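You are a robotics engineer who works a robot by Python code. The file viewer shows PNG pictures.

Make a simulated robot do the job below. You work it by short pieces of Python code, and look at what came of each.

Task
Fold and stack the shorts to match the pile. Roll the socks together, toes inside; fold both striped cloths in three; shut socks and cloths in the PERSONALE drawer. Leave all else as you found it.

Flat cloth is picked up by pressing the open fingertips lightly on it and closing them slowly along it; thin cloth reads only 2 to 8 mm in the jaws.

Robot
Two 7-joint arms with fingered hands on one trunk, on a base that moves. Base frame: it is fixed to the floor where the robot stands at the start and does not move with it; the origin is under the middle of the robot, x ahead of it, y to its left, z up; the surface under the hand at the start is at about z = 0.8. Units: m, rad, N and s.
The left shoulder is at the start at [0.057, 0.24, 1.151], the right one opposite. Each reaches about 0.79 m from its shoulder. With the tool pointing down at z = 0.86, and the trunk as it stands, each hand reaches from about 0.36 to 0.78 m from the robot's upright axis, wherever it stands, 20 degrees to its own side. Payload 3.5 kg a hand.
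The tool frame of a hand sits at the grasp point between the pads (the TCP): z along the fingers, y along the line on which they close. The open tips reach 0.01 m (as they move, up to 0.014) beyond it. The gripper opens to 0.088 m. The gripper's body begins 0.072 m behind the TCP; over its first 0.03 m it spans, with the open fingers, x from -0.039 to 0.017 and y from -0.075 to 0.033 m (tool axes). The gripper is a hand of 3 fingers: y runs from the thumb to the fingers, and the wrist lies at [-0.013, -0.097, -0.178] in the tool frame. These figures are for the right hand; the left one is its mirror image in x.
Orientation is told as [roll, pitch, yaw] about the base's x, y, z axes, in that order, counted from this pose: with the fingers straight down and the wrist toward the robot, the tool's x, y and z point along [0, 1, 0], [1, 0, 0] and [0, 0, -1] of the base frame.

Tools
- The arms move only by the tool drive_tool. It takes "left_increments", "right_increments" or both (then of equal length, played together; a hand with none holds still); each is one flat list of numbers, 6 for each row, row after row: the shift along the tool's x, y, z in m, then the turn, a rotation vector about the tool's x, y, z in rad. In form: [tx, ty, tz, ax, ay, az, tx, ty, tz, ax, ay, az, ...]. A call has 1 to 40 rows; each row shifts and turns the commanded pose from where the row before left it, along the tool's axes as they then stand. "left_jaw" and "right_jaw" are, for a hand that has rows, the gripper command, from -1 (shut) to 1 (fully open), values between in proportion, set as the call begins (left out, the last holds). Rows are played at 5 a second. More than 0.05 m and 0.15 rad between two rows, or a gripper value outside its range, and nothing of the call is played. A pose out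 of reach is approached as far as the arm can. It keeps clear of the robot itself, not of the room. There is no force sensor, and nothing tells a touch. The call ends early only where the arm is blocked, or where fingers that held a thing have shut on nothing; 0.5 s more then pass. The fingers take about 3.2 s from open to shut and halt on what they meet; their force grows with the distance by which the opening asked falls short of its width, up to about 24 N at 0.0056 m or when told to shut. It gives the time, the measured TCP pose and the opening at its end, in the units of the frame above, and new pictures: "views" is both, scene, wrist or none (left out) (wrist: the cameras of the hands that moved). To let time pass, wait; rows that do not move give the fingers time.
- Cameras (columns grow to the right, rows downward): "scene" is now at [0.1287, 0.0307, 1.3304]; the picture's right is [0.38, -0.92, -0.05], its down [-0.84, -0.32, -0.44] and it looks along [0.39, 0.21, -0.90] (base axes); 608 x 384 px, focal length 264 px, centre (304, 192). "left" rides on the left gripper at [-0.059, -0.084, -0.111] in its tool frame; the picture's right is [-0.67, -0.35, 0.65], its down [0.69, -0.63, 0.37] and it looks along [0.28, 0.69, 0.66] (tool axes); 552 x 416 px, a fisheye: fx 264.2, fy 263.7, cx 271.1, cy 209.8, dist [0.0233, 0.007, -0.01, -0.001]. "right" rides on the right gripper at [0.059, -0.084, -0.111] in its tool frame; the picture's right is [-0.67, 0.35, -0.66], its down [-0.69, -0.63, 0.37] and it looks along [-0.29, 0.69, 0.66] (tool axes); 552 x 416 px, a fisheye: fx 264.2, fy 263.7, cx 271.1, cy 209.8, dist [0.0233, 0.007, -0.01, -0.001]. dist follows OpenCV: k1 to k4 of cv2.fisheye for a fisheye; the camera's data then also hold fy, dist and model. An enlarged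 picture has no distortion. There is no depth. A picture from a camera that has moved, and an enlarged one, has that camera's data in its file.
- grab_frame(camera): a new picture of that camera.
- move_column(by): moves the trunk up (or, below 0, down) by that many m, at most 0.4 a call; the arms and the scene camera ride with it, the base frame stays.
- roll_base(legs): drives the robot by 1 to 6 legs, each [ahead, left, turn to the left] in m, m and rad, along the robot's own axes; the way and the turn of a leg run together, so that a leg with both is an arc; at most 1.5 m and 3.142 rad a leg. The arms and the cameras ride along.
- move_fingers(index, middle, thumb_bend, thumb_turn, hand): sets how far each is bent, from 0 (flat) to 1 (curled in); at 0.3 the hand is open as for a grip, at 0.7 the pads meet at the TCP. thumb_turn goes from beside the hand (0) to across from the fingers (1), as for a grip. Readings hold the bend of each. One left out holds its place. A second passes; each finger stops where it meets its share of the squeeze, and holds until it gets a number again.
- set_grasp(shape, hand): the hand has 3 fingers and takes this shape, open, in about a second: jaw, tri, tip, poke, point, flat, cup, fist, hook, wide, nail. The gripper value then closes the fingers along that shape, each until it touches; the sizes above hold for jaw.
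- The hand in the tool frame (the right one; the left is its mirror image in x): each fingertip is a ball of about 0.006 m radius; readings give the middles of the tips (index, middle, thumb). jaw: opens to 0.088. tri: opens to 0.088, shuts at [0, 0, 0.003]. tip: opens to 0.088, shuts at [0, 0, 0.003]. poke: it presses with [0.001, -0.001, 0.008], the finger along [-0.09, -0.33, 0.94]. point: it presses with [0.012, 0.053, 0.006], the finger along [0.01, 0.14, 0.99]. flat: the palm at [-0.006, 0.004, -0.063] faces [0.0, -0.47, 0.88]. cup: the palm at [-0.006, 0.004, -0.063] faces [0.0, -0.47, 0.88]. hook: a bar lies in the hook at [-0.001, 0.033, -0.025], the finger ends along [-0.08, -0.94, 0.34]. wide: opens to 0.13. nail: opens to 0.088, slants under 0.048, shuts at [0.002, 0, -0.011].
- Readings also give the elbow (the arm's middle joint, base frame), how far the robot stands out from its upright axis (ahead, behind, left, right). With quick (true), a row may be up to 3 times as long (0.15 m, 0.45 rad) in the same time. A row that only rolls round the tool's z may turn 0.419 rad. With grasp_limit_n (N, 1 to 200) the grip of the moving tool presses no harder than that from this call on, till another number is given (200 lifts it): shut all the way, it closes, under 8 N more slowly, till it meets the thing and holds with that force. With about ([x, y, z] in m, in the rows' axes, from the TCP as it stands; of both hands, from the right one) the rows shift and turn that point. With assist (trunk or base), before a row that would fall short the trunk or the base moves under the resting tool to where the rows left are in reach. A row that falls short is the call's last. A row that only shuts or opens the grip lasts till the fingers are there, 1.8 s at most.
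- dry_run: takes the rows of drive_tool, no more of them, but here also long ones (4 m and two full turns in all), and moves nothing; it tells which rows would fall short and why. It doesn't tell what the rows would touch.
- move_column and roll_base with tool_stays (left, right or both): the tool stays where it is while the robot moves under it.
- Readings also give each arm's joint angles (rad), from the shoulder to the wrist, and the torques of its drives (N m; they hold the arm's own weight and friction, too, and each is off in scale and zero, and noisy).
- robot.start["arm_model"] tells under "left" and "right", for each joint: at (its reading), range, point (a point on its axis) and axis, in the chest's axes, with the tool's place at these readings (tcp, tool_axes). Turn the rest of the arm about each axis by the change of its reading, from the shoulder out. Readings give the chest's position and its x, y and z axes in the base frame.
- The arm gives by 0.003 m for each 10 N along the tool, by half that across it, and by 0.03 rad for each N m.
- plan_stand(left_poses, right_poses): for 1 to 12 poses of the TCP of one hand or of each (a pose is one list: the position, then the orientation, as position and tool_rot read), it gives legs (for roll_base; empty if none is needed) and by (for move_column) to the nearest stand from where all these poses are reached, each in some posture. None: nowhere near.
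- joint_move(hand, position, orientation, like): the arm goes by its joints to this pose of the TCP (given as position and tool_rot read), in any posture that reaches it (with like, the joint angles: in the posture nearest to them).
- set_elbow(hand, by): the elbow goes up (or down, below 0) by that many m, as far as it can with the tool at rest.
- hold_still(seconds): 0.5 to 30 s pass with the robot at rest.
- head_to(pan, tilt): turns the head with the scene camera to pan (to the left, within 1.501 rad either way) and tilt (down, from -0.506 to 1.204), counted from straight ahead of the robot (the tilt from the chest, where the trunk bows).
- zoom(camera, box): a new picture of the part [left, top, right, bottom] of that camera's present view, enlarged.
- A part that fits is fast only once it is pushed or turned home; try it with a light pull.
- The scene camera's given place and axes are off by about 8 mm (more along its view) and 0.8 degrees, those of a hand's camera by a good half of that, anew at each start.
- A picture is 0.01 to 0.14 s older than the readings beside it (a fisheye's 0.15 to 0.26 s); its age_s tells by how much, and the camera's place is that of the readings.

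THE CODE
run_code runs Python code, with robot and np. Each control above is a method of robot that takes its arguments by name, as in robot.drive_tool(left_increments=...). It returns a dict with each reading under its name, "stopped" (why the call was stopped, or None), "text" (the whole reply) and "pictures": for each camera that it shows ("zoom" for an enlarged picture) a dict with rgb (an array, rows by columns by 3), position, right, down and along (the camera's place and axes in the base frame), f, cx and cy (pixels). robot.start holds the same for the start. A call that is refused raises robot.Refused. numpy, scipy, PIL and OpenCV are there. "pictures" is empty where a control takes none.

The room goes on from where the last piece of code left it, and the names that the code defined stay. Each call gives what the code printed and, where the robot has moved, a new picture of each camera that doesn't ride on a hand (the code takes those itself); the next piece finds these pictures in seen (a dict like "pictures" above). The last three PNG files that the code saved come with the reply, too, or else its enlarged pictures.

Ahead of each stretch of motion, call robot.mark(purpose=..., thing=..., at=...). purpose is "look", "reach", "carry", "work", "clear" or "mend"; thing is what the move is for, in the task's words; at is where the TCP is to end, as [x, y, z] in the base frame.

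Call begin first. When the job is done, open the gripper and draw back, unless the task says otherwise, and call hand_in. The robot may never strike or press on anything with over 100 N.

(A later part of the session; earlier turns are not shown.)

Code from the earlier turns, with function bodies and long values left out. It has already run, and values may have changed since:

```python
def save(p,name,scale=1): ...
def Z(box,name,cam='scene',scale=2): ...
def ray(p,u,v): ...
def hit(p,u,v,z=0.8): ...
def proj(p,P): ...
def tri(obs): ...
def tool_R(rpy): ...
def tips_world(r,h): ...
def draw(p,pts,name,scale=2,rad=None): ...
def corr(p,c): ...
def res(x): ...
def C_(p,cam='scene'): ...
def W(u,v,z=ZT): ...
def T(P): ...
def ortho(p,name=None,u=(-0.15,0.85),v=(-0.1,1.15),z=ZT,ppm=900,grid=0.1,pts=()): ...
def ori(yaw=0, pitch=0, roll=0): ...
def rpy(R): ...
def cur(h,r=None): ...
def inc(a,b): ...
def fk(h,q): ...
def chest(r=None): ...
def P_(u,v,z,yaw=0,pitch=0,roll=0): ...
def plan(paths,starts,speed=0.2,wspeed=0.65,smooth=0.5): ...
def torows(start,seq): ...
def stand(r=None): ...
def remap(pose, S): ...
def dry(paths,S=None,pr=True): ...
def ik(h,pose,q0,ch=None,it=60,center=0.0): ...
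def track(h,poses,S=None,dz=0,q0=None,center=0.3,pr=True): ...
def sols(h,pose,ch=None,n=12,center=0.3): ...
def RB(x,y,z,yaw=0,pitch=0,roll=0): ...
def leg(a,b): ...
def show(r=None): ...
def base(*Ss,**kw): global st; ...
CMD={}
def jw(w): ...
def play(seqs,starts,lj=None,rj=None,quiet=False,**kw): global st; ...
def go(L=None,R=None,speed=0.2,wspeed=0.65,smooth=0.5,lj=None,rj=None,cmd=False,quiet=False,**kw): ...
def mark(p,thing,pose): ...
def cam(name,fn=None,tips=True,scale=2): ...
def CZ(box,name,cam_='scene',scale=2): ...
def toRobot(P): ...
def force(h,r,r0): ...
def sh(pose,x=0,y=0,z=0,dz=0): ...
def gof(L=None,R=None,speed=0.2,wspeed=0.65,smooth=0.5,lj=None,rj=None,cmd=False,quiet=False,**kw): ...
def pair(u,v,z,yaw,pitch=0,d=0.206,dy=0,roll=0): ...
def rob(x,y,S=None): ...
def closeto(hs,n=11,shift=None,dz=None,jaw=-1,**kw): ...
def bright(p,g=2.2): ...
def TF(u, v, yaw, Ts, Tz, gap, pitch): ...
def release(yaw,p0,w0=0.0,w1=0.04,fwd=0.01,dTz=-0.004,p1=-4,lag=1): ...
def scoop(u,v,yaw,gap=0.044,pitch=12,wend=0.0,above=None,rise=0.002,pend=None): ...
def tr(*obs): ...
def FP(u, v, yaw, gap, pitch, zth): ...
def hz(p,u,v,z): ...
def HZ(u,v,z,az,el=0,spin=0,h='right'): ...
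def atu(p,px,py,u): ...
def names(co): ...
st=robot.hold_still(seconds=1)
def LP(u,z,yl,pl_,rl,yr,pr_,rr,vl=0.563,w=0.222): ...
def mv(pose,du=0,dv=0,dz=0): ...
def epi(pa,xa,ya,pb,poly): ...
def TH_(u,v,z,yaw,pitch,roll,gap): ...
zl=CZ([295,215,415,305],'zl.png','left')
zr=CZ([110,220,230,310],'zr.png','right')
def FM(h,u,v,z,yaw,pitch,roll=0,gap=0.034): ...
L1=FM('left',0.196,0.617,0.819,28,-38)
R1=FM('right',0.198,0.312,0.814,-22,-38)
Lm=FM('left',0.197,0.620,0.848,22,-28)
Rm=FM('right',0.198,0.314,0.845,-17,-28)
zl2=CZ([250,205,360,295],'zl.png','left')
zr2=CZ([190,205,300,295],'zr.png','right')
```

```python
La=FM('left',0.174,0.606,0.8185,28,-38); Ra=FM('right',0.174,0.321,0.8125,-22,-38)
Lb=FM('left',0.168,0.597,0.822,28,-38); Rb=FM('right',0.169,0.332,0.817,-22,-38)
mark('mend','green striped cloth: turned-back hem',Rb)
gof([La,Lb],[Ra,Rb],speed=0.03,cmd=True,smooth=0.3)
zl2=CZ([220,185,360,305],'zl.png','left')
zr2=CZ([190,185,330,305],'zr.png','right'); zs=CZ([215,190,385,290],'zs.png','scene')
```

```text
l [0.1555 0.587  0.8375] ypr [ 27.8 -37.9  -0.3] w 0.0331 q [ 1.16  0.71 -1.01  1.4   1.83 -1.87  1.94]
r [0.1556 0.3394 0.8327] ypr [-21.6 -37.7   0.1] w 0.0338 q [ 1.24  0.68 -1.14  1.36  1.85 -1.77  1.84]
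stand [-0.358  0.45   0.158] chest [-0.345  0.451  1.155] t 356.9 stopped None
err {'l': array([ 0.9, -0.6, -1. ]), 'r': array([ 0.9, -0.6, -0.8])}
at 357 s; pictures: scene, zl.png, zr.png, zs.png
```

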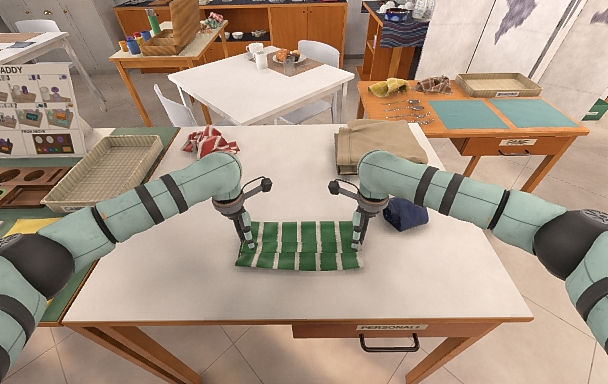

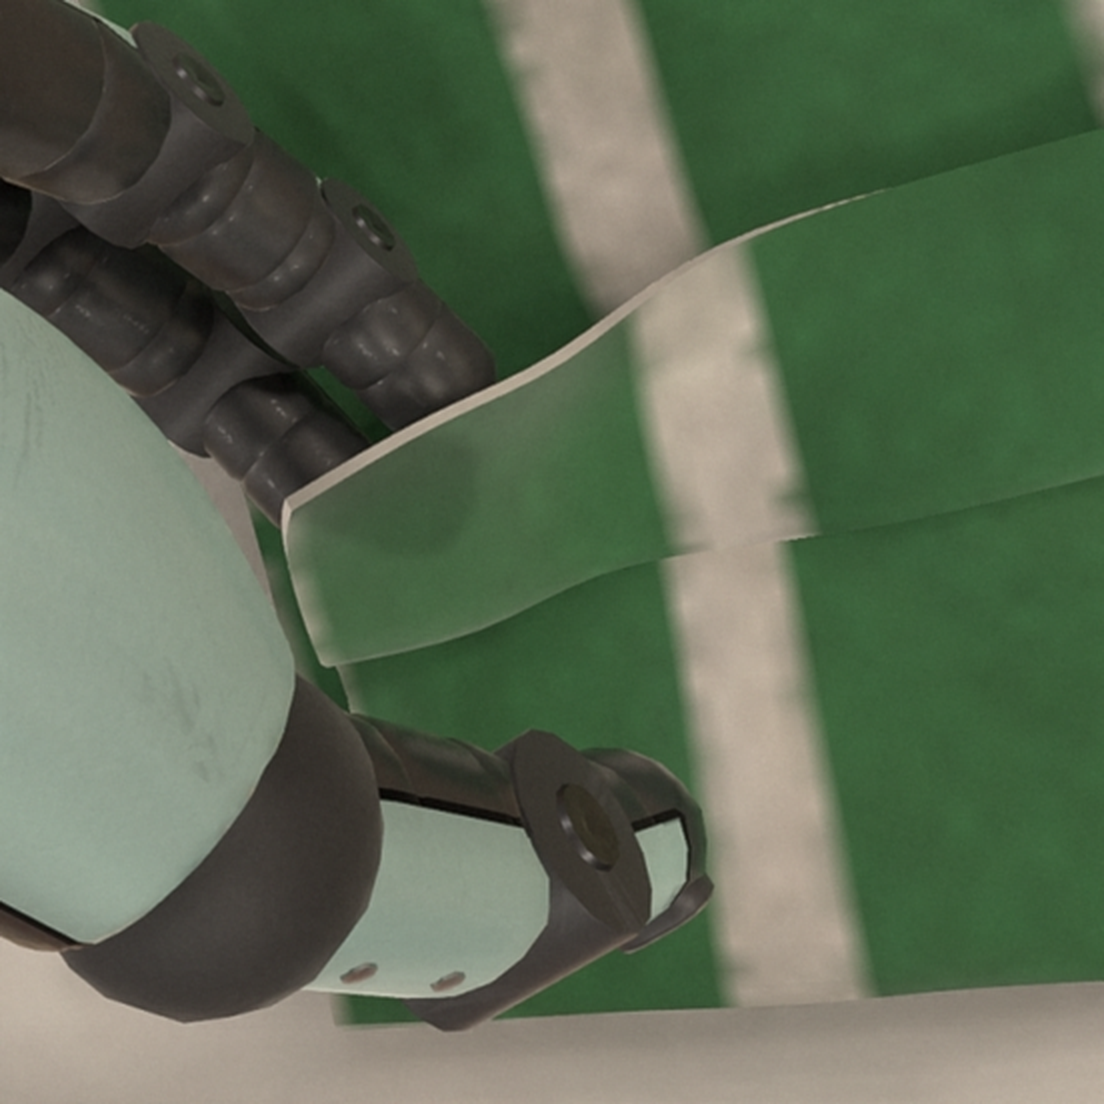

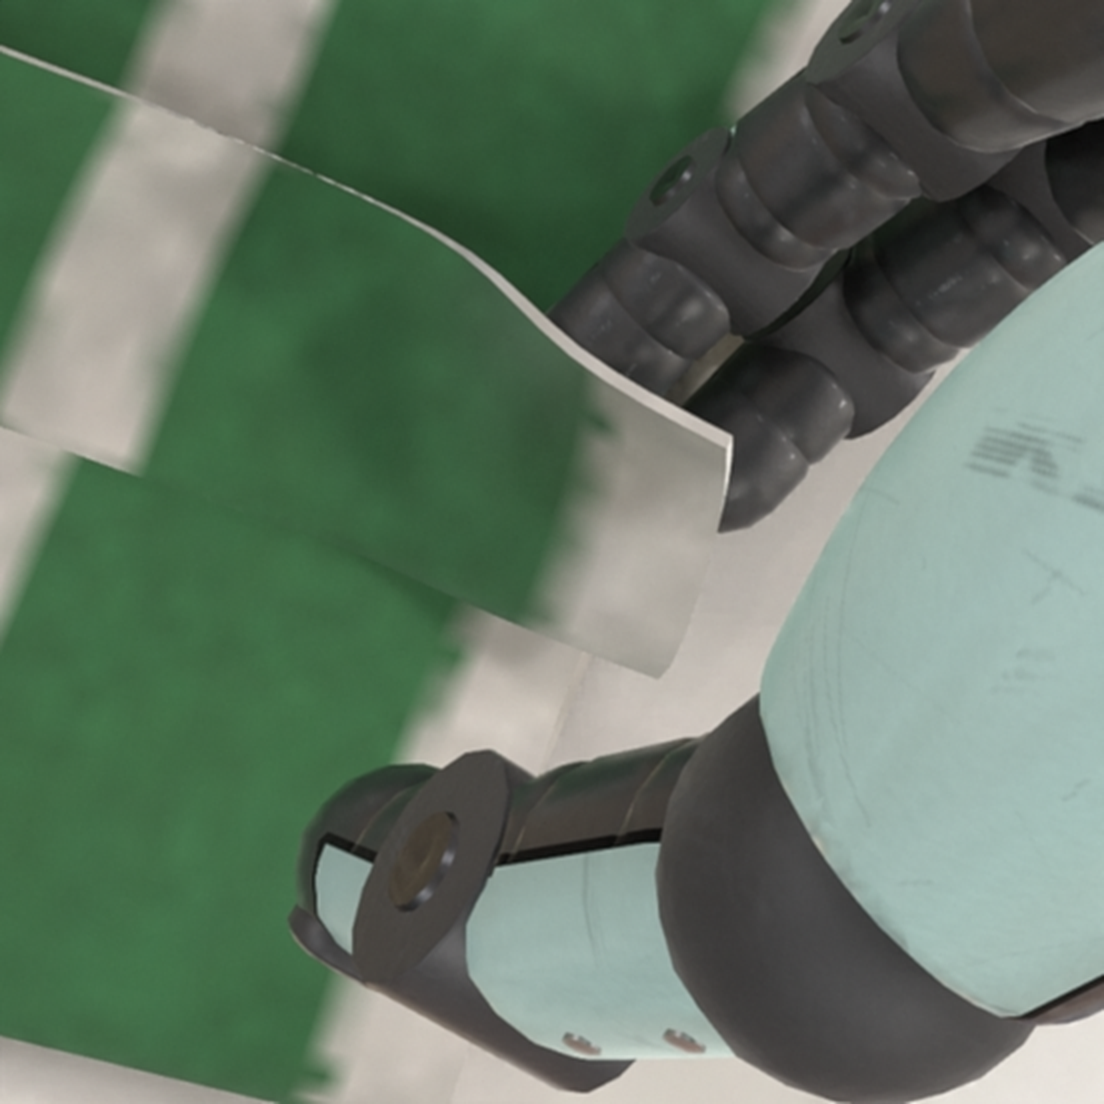

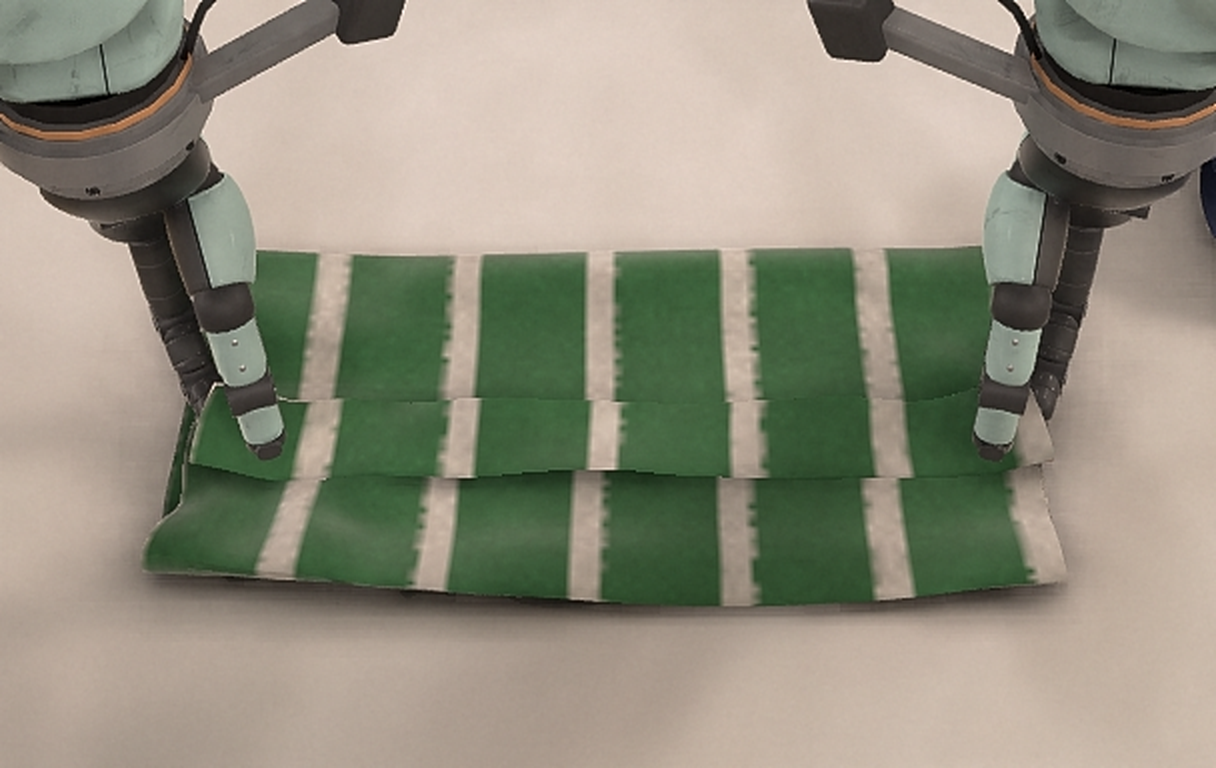

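```python
seqs={}
for h,dzt in (('left',0.004),('right',0.002)):
    seqs[h]=[sh(CMD[h],y=min(0.011,0.0022*i),z=dzt*min(1,i/3)) for i in range(1,10)]
play(seqs,dict(CMD),lj=-1,rj=-1,grasp_limit_n=8)
zl2=CZ([220,185,360,305],'zl.png','left')
zr2=CZ([190,185,330,305],'zr.png','right'); zs=CZ([215,190,385,290],'zs.png','scene')
```

```text
l [0.1613 0.5902 0.8282] ypr [ 27.8 -37.9  -0.3] w 0.0 q [ 1.15  0.69 -1.01  1.36  1.8  -1.85  1.9 ]
r [0.1624 0.3364 0.8246] ypr [-21.6 -37.7   0.1] w 0.0 q [ 1.23  0.66 -1.14  1.31  1.83 -1.76  1.79]
stand [-0.358  0.45   0.158] chest [-0.345  0.451  1.155] t 359.2 stopped None
err {'l': array([ 1.3, -0.3, -0.4]), 'r': array([ 0.8, -0.8, -0.6])}
at 360 s; pictures: scene, zl.png, zr.png, zs.png
```

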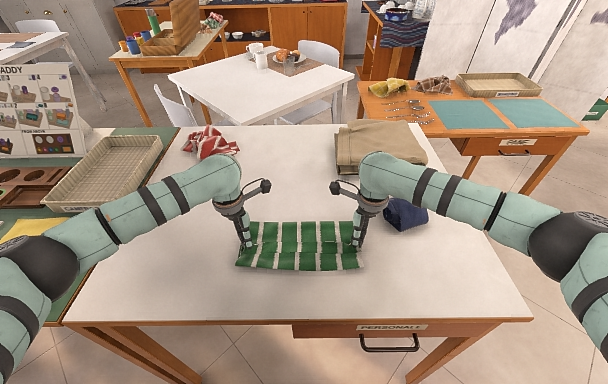

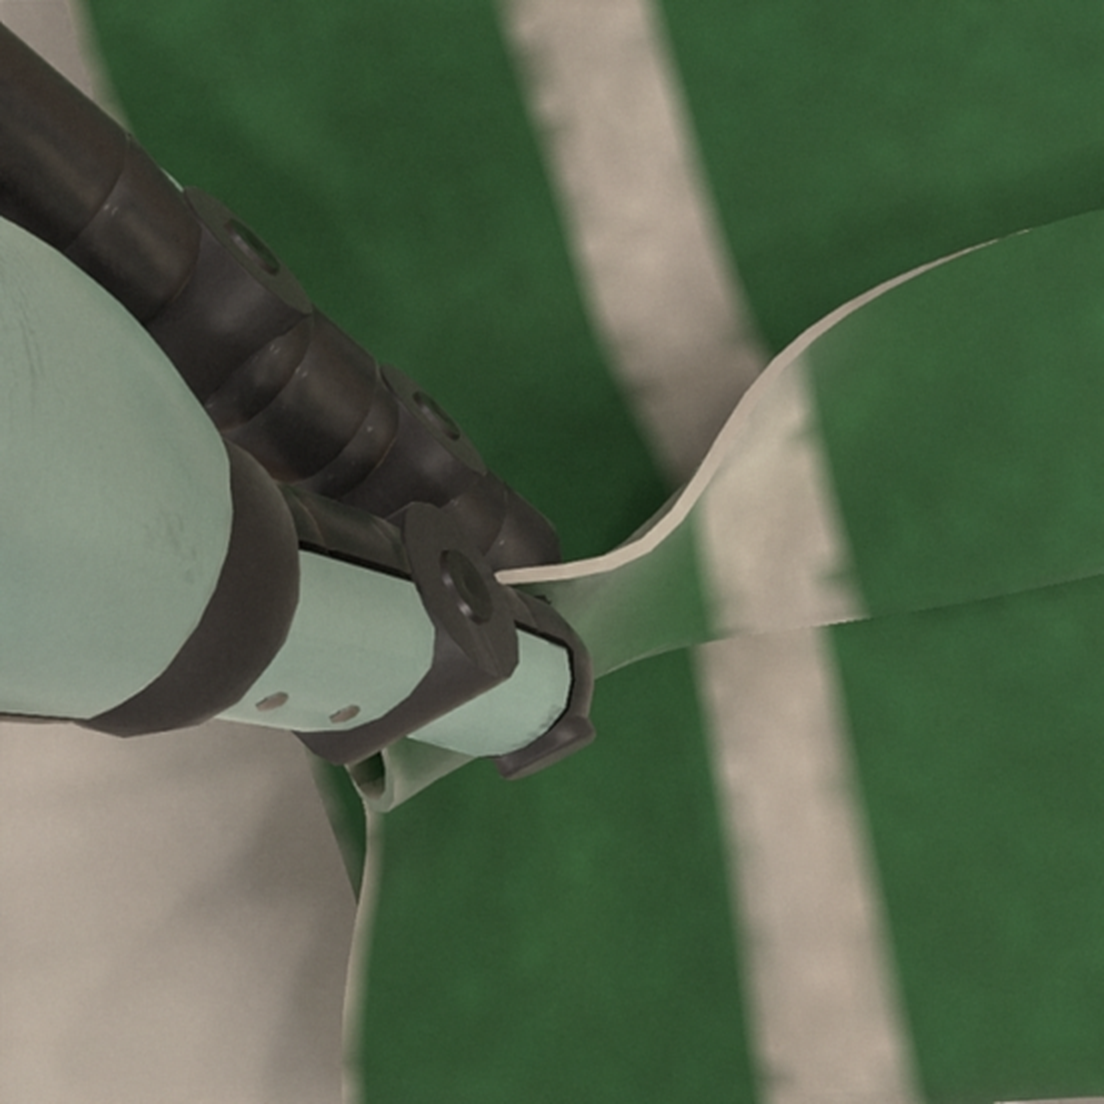

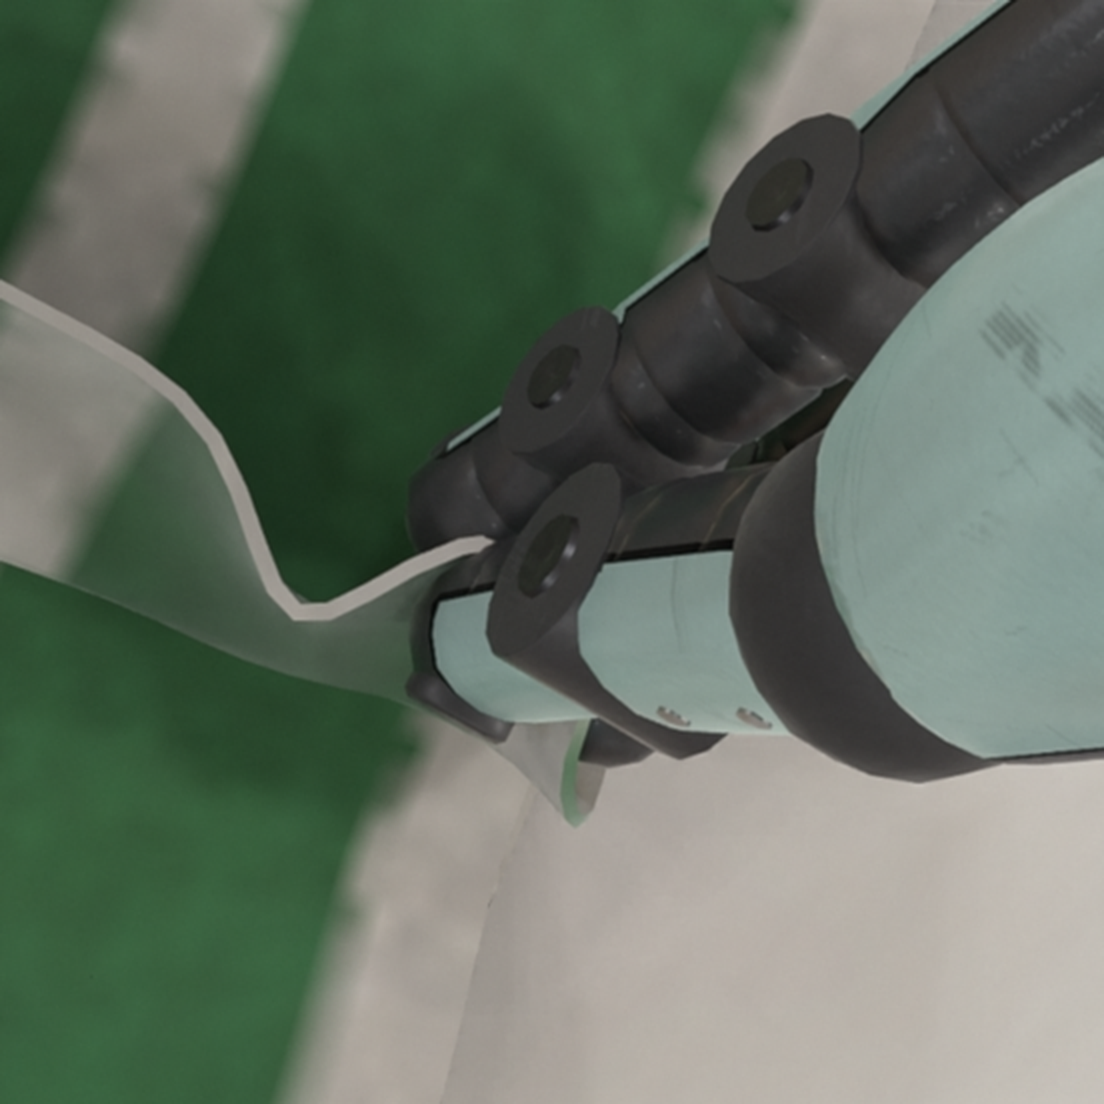

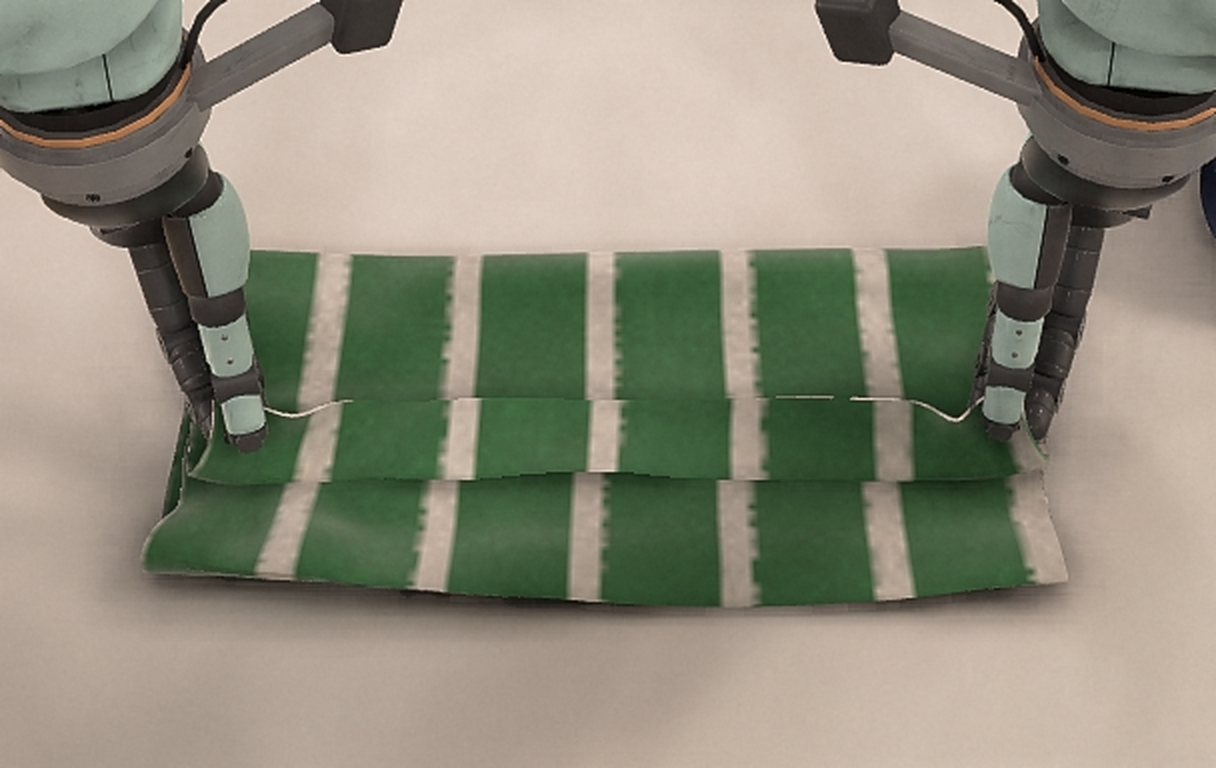

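```python
L=[P_(0.160,0.594,0.850,15,-22),P_(0.163,0.596,0.875,0,0)]
R=[P_(0.161,0.333,0.848,-12,-22),P_(0.164,0.332,0.875,0,0)]
mark('mend','green striped cloth: turned-back hem',R[-1])
gof(L,R,speed=0.06,cmd=True)
pl=cam('left','l.png'); pr_=cam('right','r.png'); zs=CZ([215,190,385,290],'zs.png','scene')
```

```text
l [0.1643 0.5954 0.8744] ypr [ 0.2  0.4 -0.2] w 0.0 q [ 1.03  0.88 -1.01  1.94  1.09 -1.64  1.74]
r [0.1645 0.3322 0.8747] ypr [0.1 0.1 0. ] w 0.0 q [ 1.16  0.86 -1.16  1.92  1.12 -1.62  1.84]
stand [-0.358  0.45   0.158] chest [-0.346  0.451  1.155] t 362.0 stopped None
err {'l': array([ 1.3, -0.6, -0.6]), 'r': array([ 0.5,  0.2, -0.3])}
at 362 s; pictures: scene, l.png, r.png, zs.png
```

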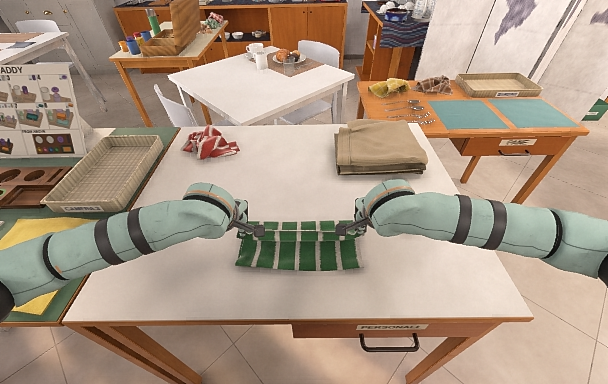

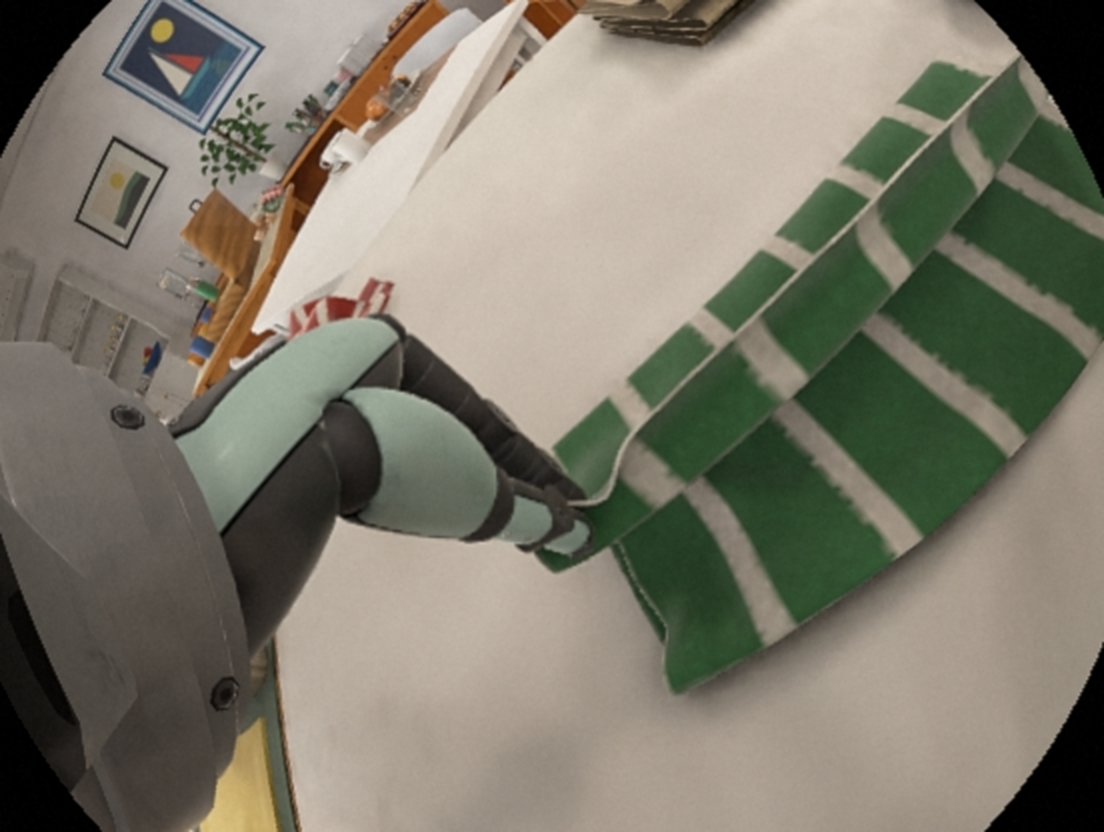

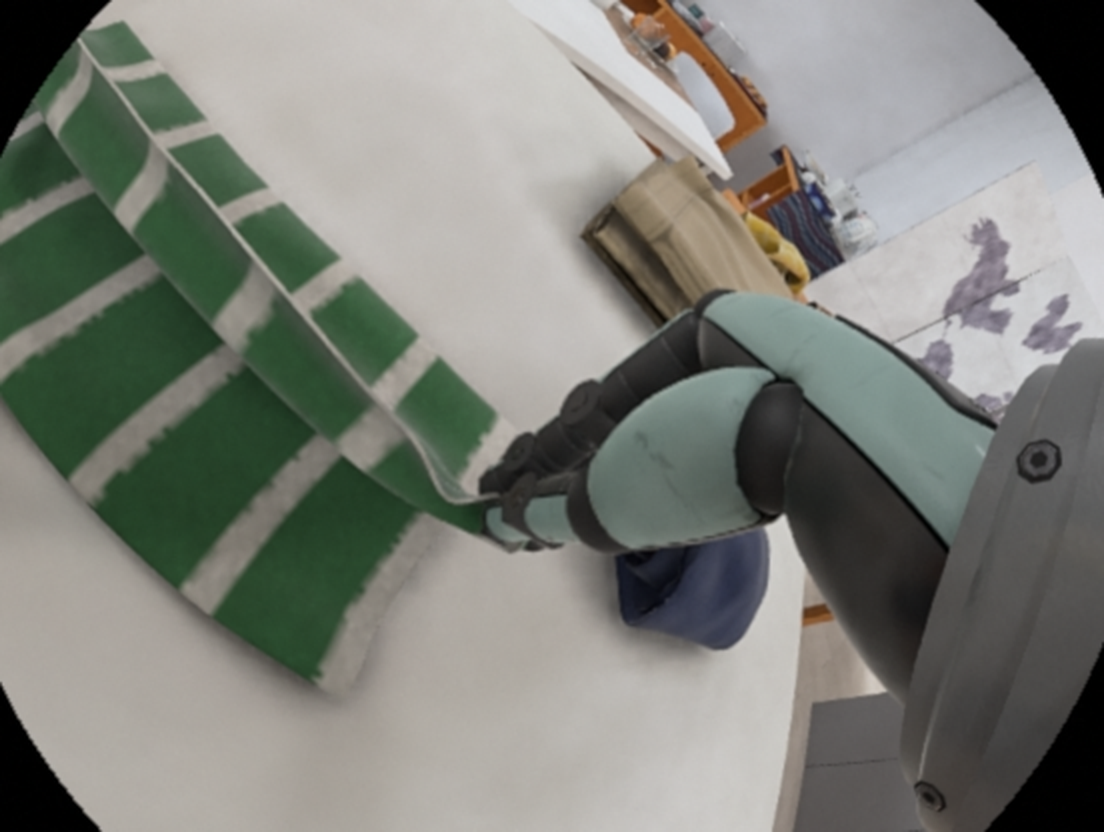

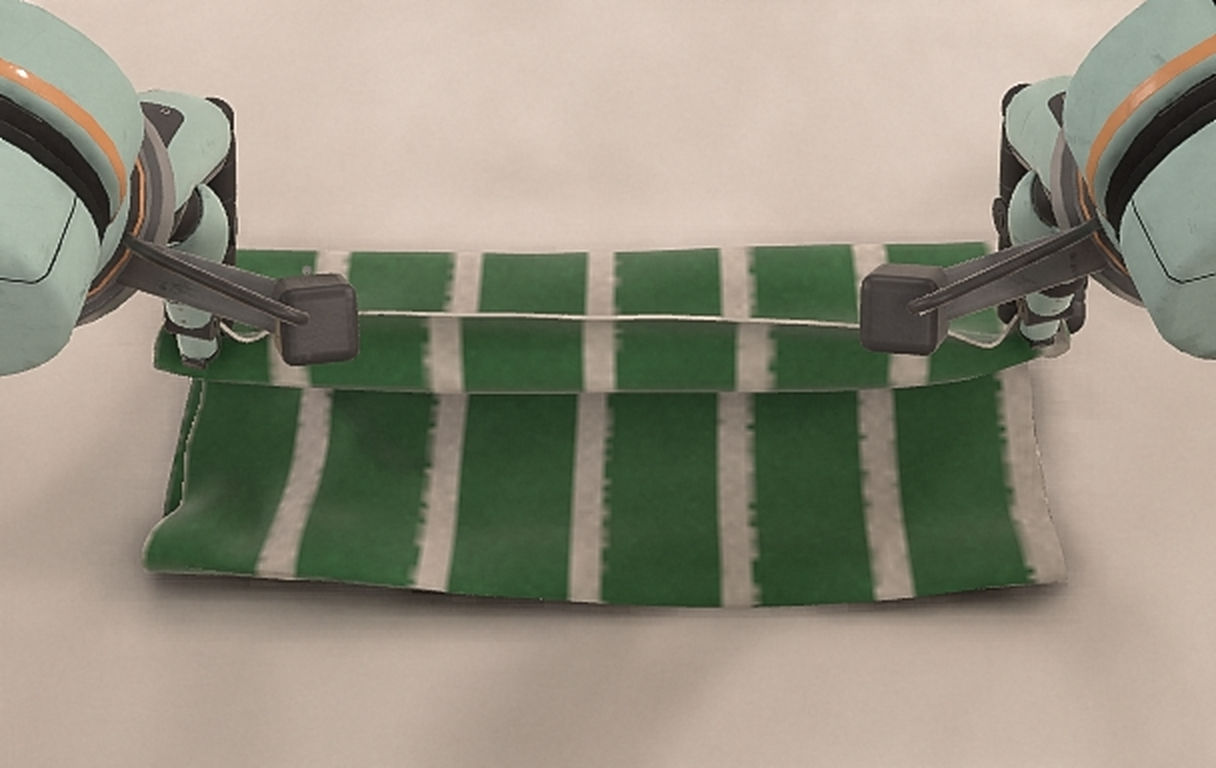

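```python
L=[P_(0.146,0.598,0.860,-6,24),P_(0.133,0.599,0.838,-8,40)]
R=[P_(0.147,0.331,0.860,6,24),P_(0.134,0.331,0.838,8,40)]
mark('mend','green striped cloth: turned-back hem',R[-1])
gof(L,R,speed=0.06,cmd=True)
pl=cam('left','l.png'); pr_=cam('right','r.png'); zs=CZ([215,190,385,290],'zs.png','scene')
```

```text
l [0.1333 0.5983 0.8369] ypr [-8.1 40.1 -0.2] w 0.0 q [ 0.62  0.91 -1.16  2.08 -0.26 -1.29  2.01]
r [0.134  0.3311 0.8378] ypr [ 8.  40.1  0.1] w 0.0 q [ 0.79  0.88 -1.34  2.07 -0.17 -1.46  2.15]
stand [-0.358  0.45   0.158] chest [-0.347  0.452  1.155] t 364.0 stopped None
err {'l': array([ 0.3, -0.7, -1.1]), 'r': array([ 0. ,  0.1, -0.2])}
at 364 s; pictures: scene, l.png, r.png, zs.png
```

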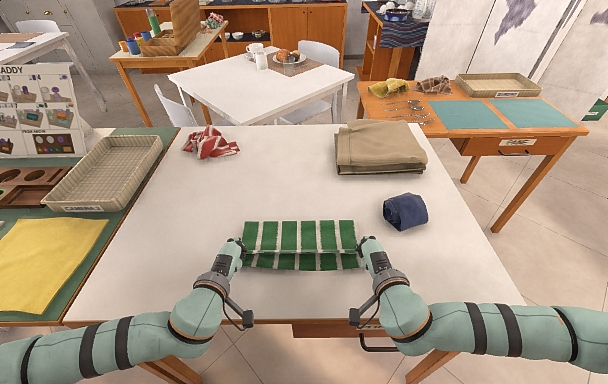

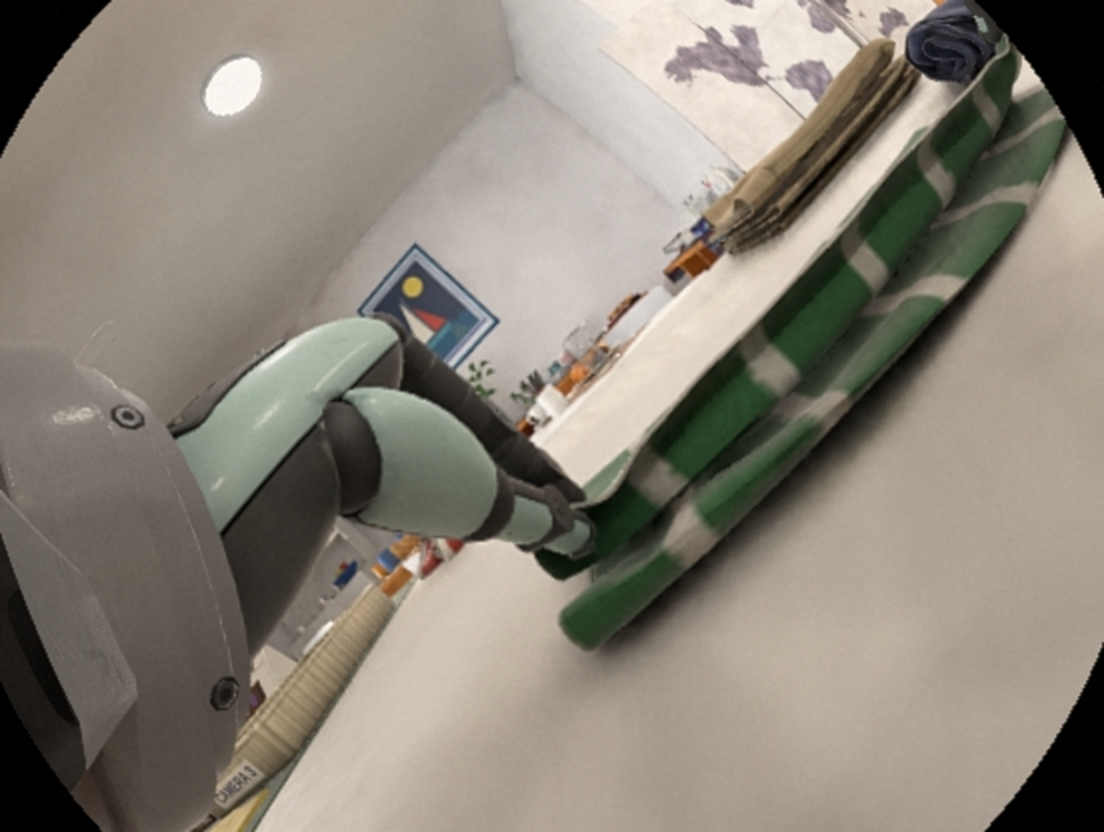

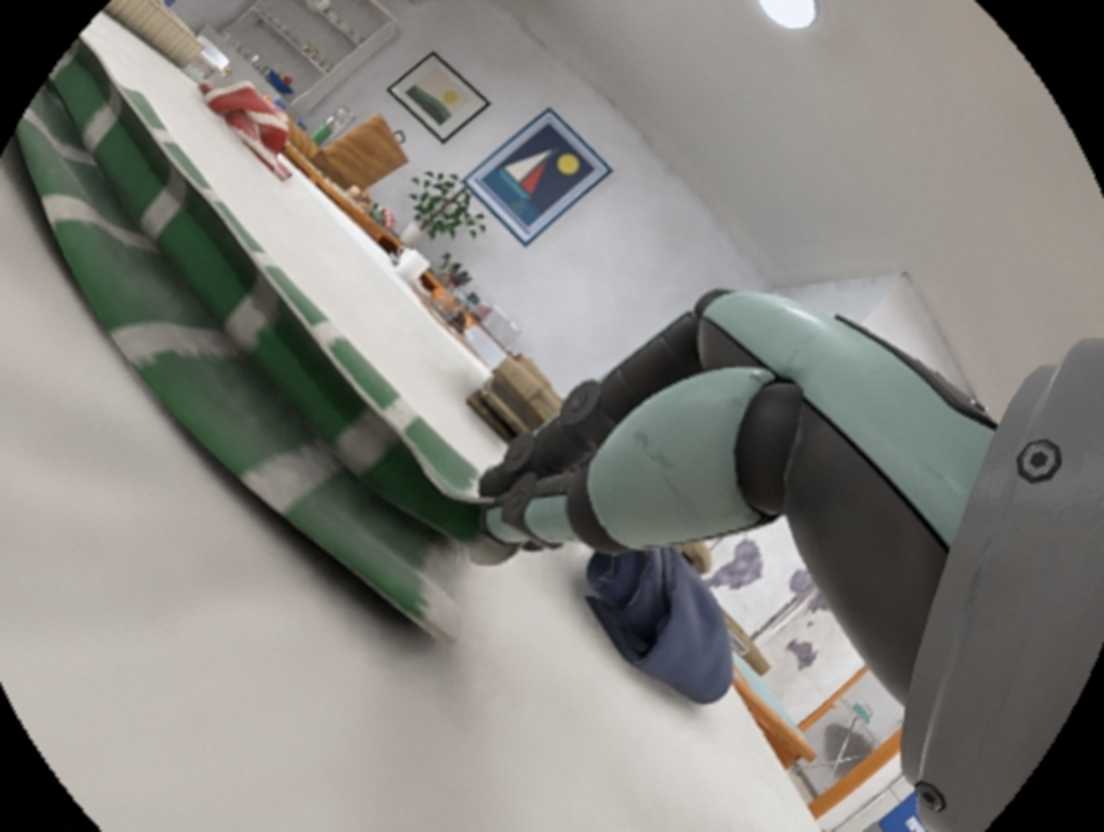

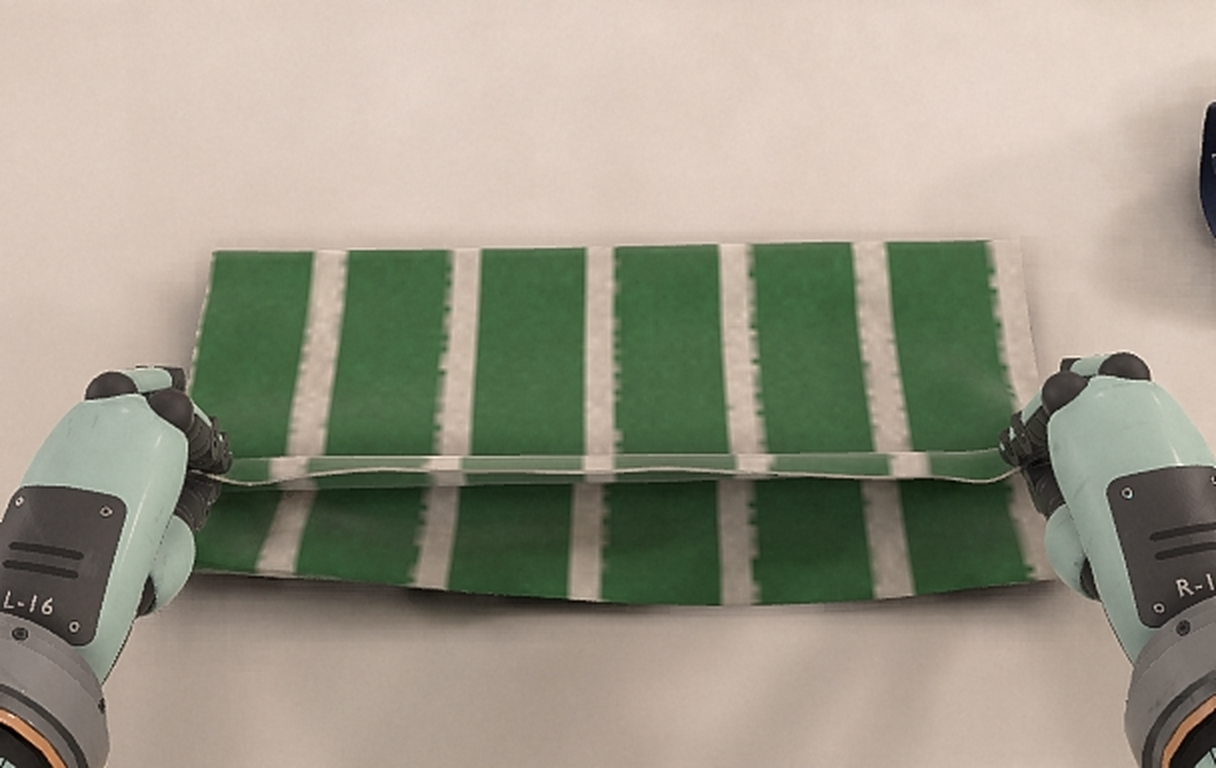

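```python
L=[P_(0.121,0.599,0.828,-8,42)]; R=[P_(0.122,0.331,0.827,8,42)]
mark('mend','green striped cloth: turned-back hem',R[-1])
gof(L,R,speed=0.04,cmd=True,quiet=True)
mark('clear','green striped cloth',P_(0.10,0.295,0.835))
seqs={h:[sh(CMD[h],y=0.002*i) for i in range(1,4)] for h in ('left','right')}
play(seqs,dict(CMD),lj=jw(0.02),rj=jw(0.02),quiet=True)
zs=CZ([215,190,385,290],'zs.png','scene')
L=[P_(0.108,0.622,0.832,-8,42),P_(0.098,0.645,0.845,-8,38)]; R=[P_(0.108,0.310,0.831,8,42),P_(0.098,0.288,0.845,8,38)]
gof(L,R,speed=0.06,cmd=True)
pl=cam('left','l.png'); pr_=cam('right','r.png'); zs=CZ([215,190,385,290],'zs.png','scene')
```

```text
l [0.0992 0.6447 0.8436] ypr [-8.  38.4 -0.2] w 0.0218 q [ 0.54  1.1  -1.14  2.22 -0.28 -1.26  2.06]
r [0.0989 0.2875 0.8449] ypr [ 8.4 38.4 -0. ] w 0.0204 q [ 0.73  1.05 -1.36  2.22 -0.19 -1.45  2.19]
stand [-0.358  0.45   0.158] chest [-0.347  0.451  1.155] t 368.6 stopped None
err {'l': array([ 1.2, -0.3, -1.4]), 'r': array([ 0.9, -0.5, -0.1])}
at 369 s; pictures: scene, l.png, r.png, zs.png
```

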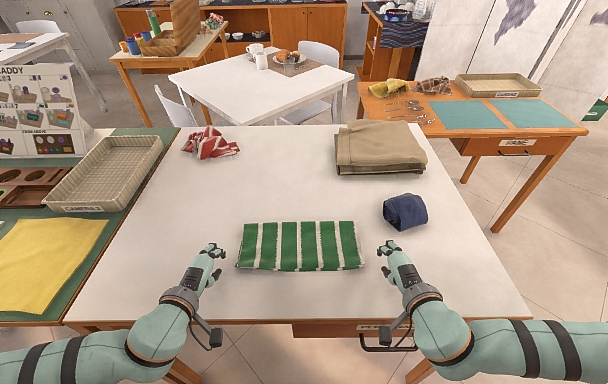

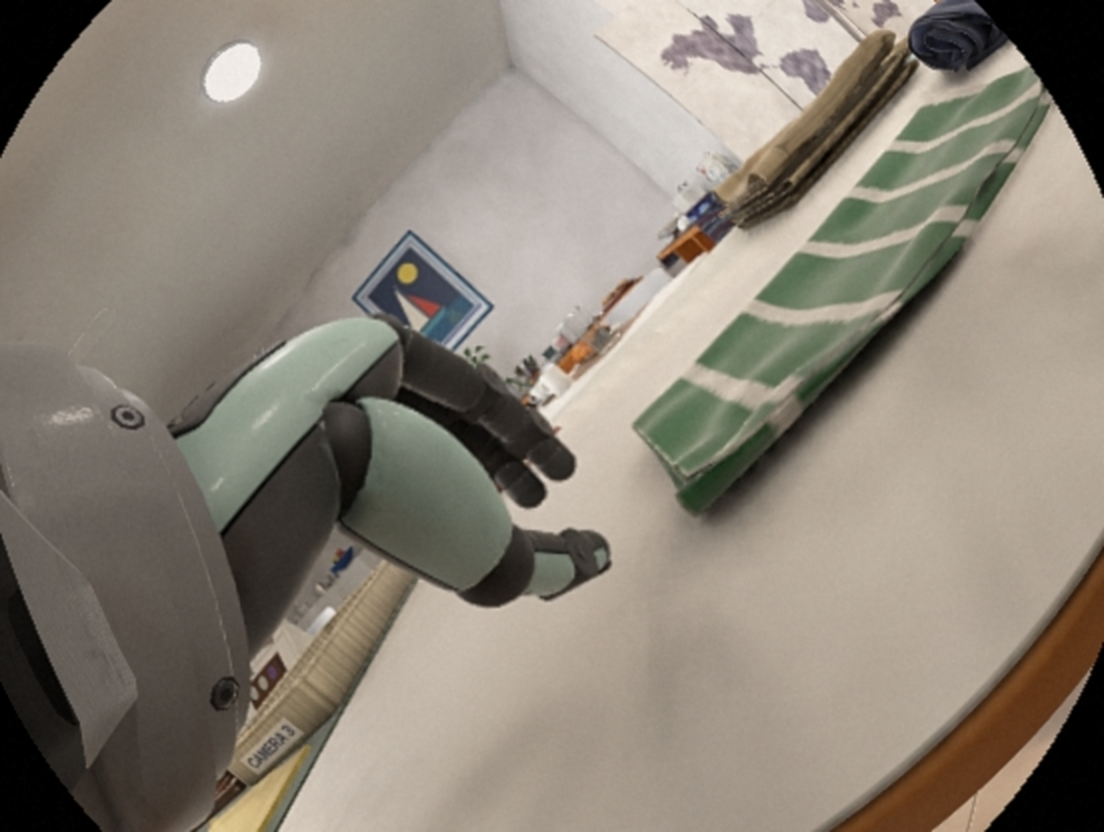

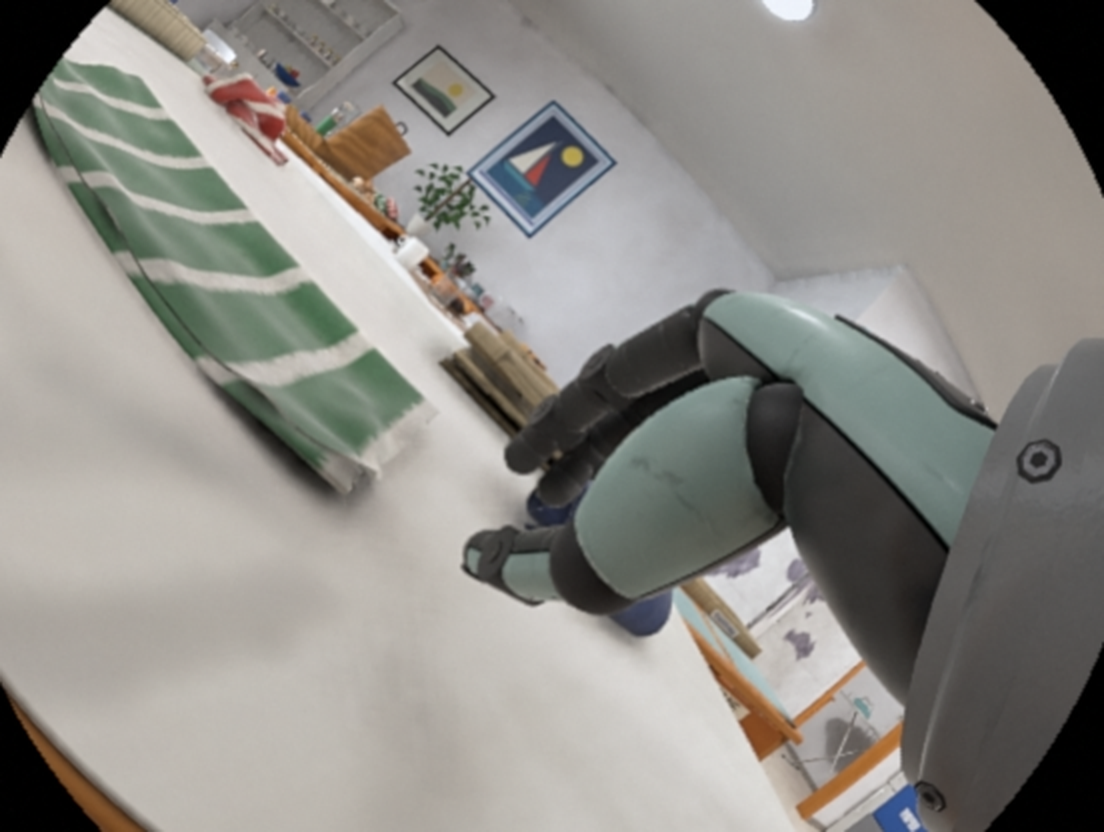

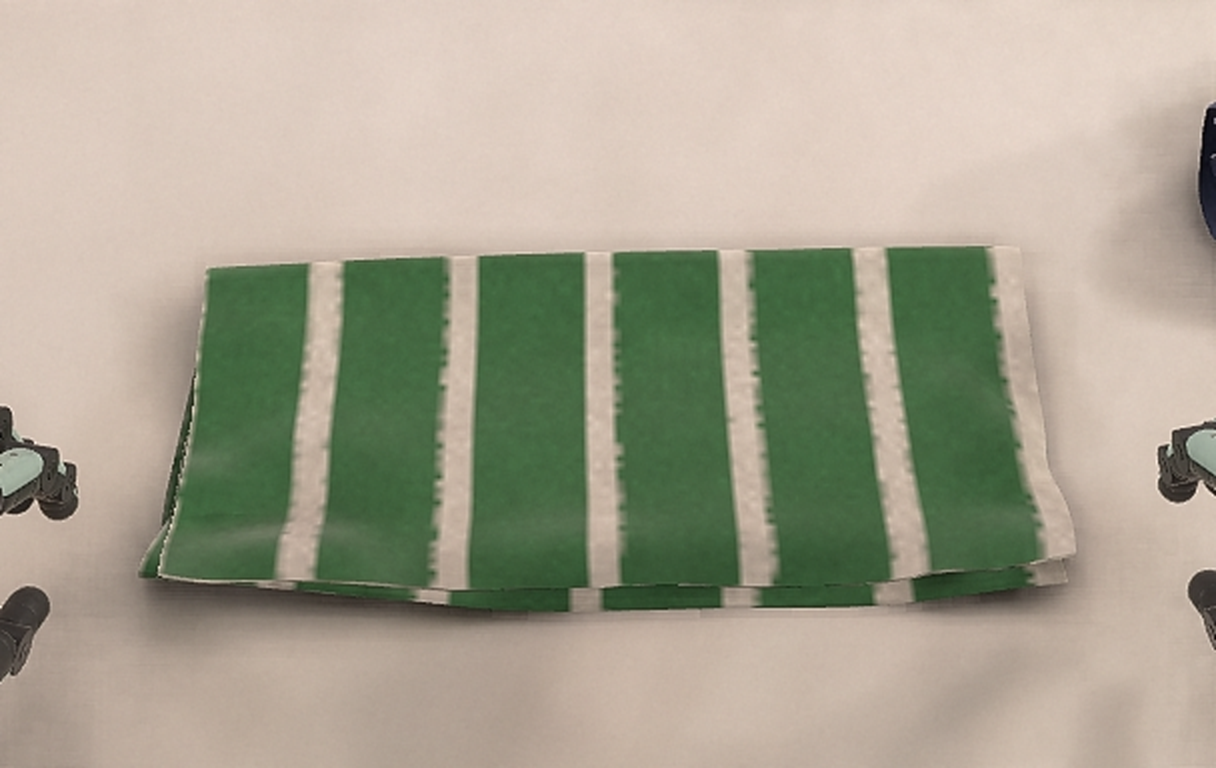

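```python
zA=CZ([172,112,252,172],'za.png','scene')
ps=cam('scene')
print('green', hz(zs,207,268,0.812),hz(zs,1018,246,0.808),hz(zs,140,577,0.81),hz(zs,1068,583,0.806),hz(zs,160,575,0.816),hz(zs,1076,553,0.816),hz(zs,600,586,0.815),hz(zs,600,611,0.808))
```

```text
green [0.236 0.618 0.812] [0.245 0.318 0.808] [0.11 0.62 0.81] [0.107 0.321 0.806] [0.107 0.612 0.816] [0.112 0.319 0.816] [0.103 0.471 0.815] [0.098 0.471 0.808]
at 369 s; pictures: za.png
```

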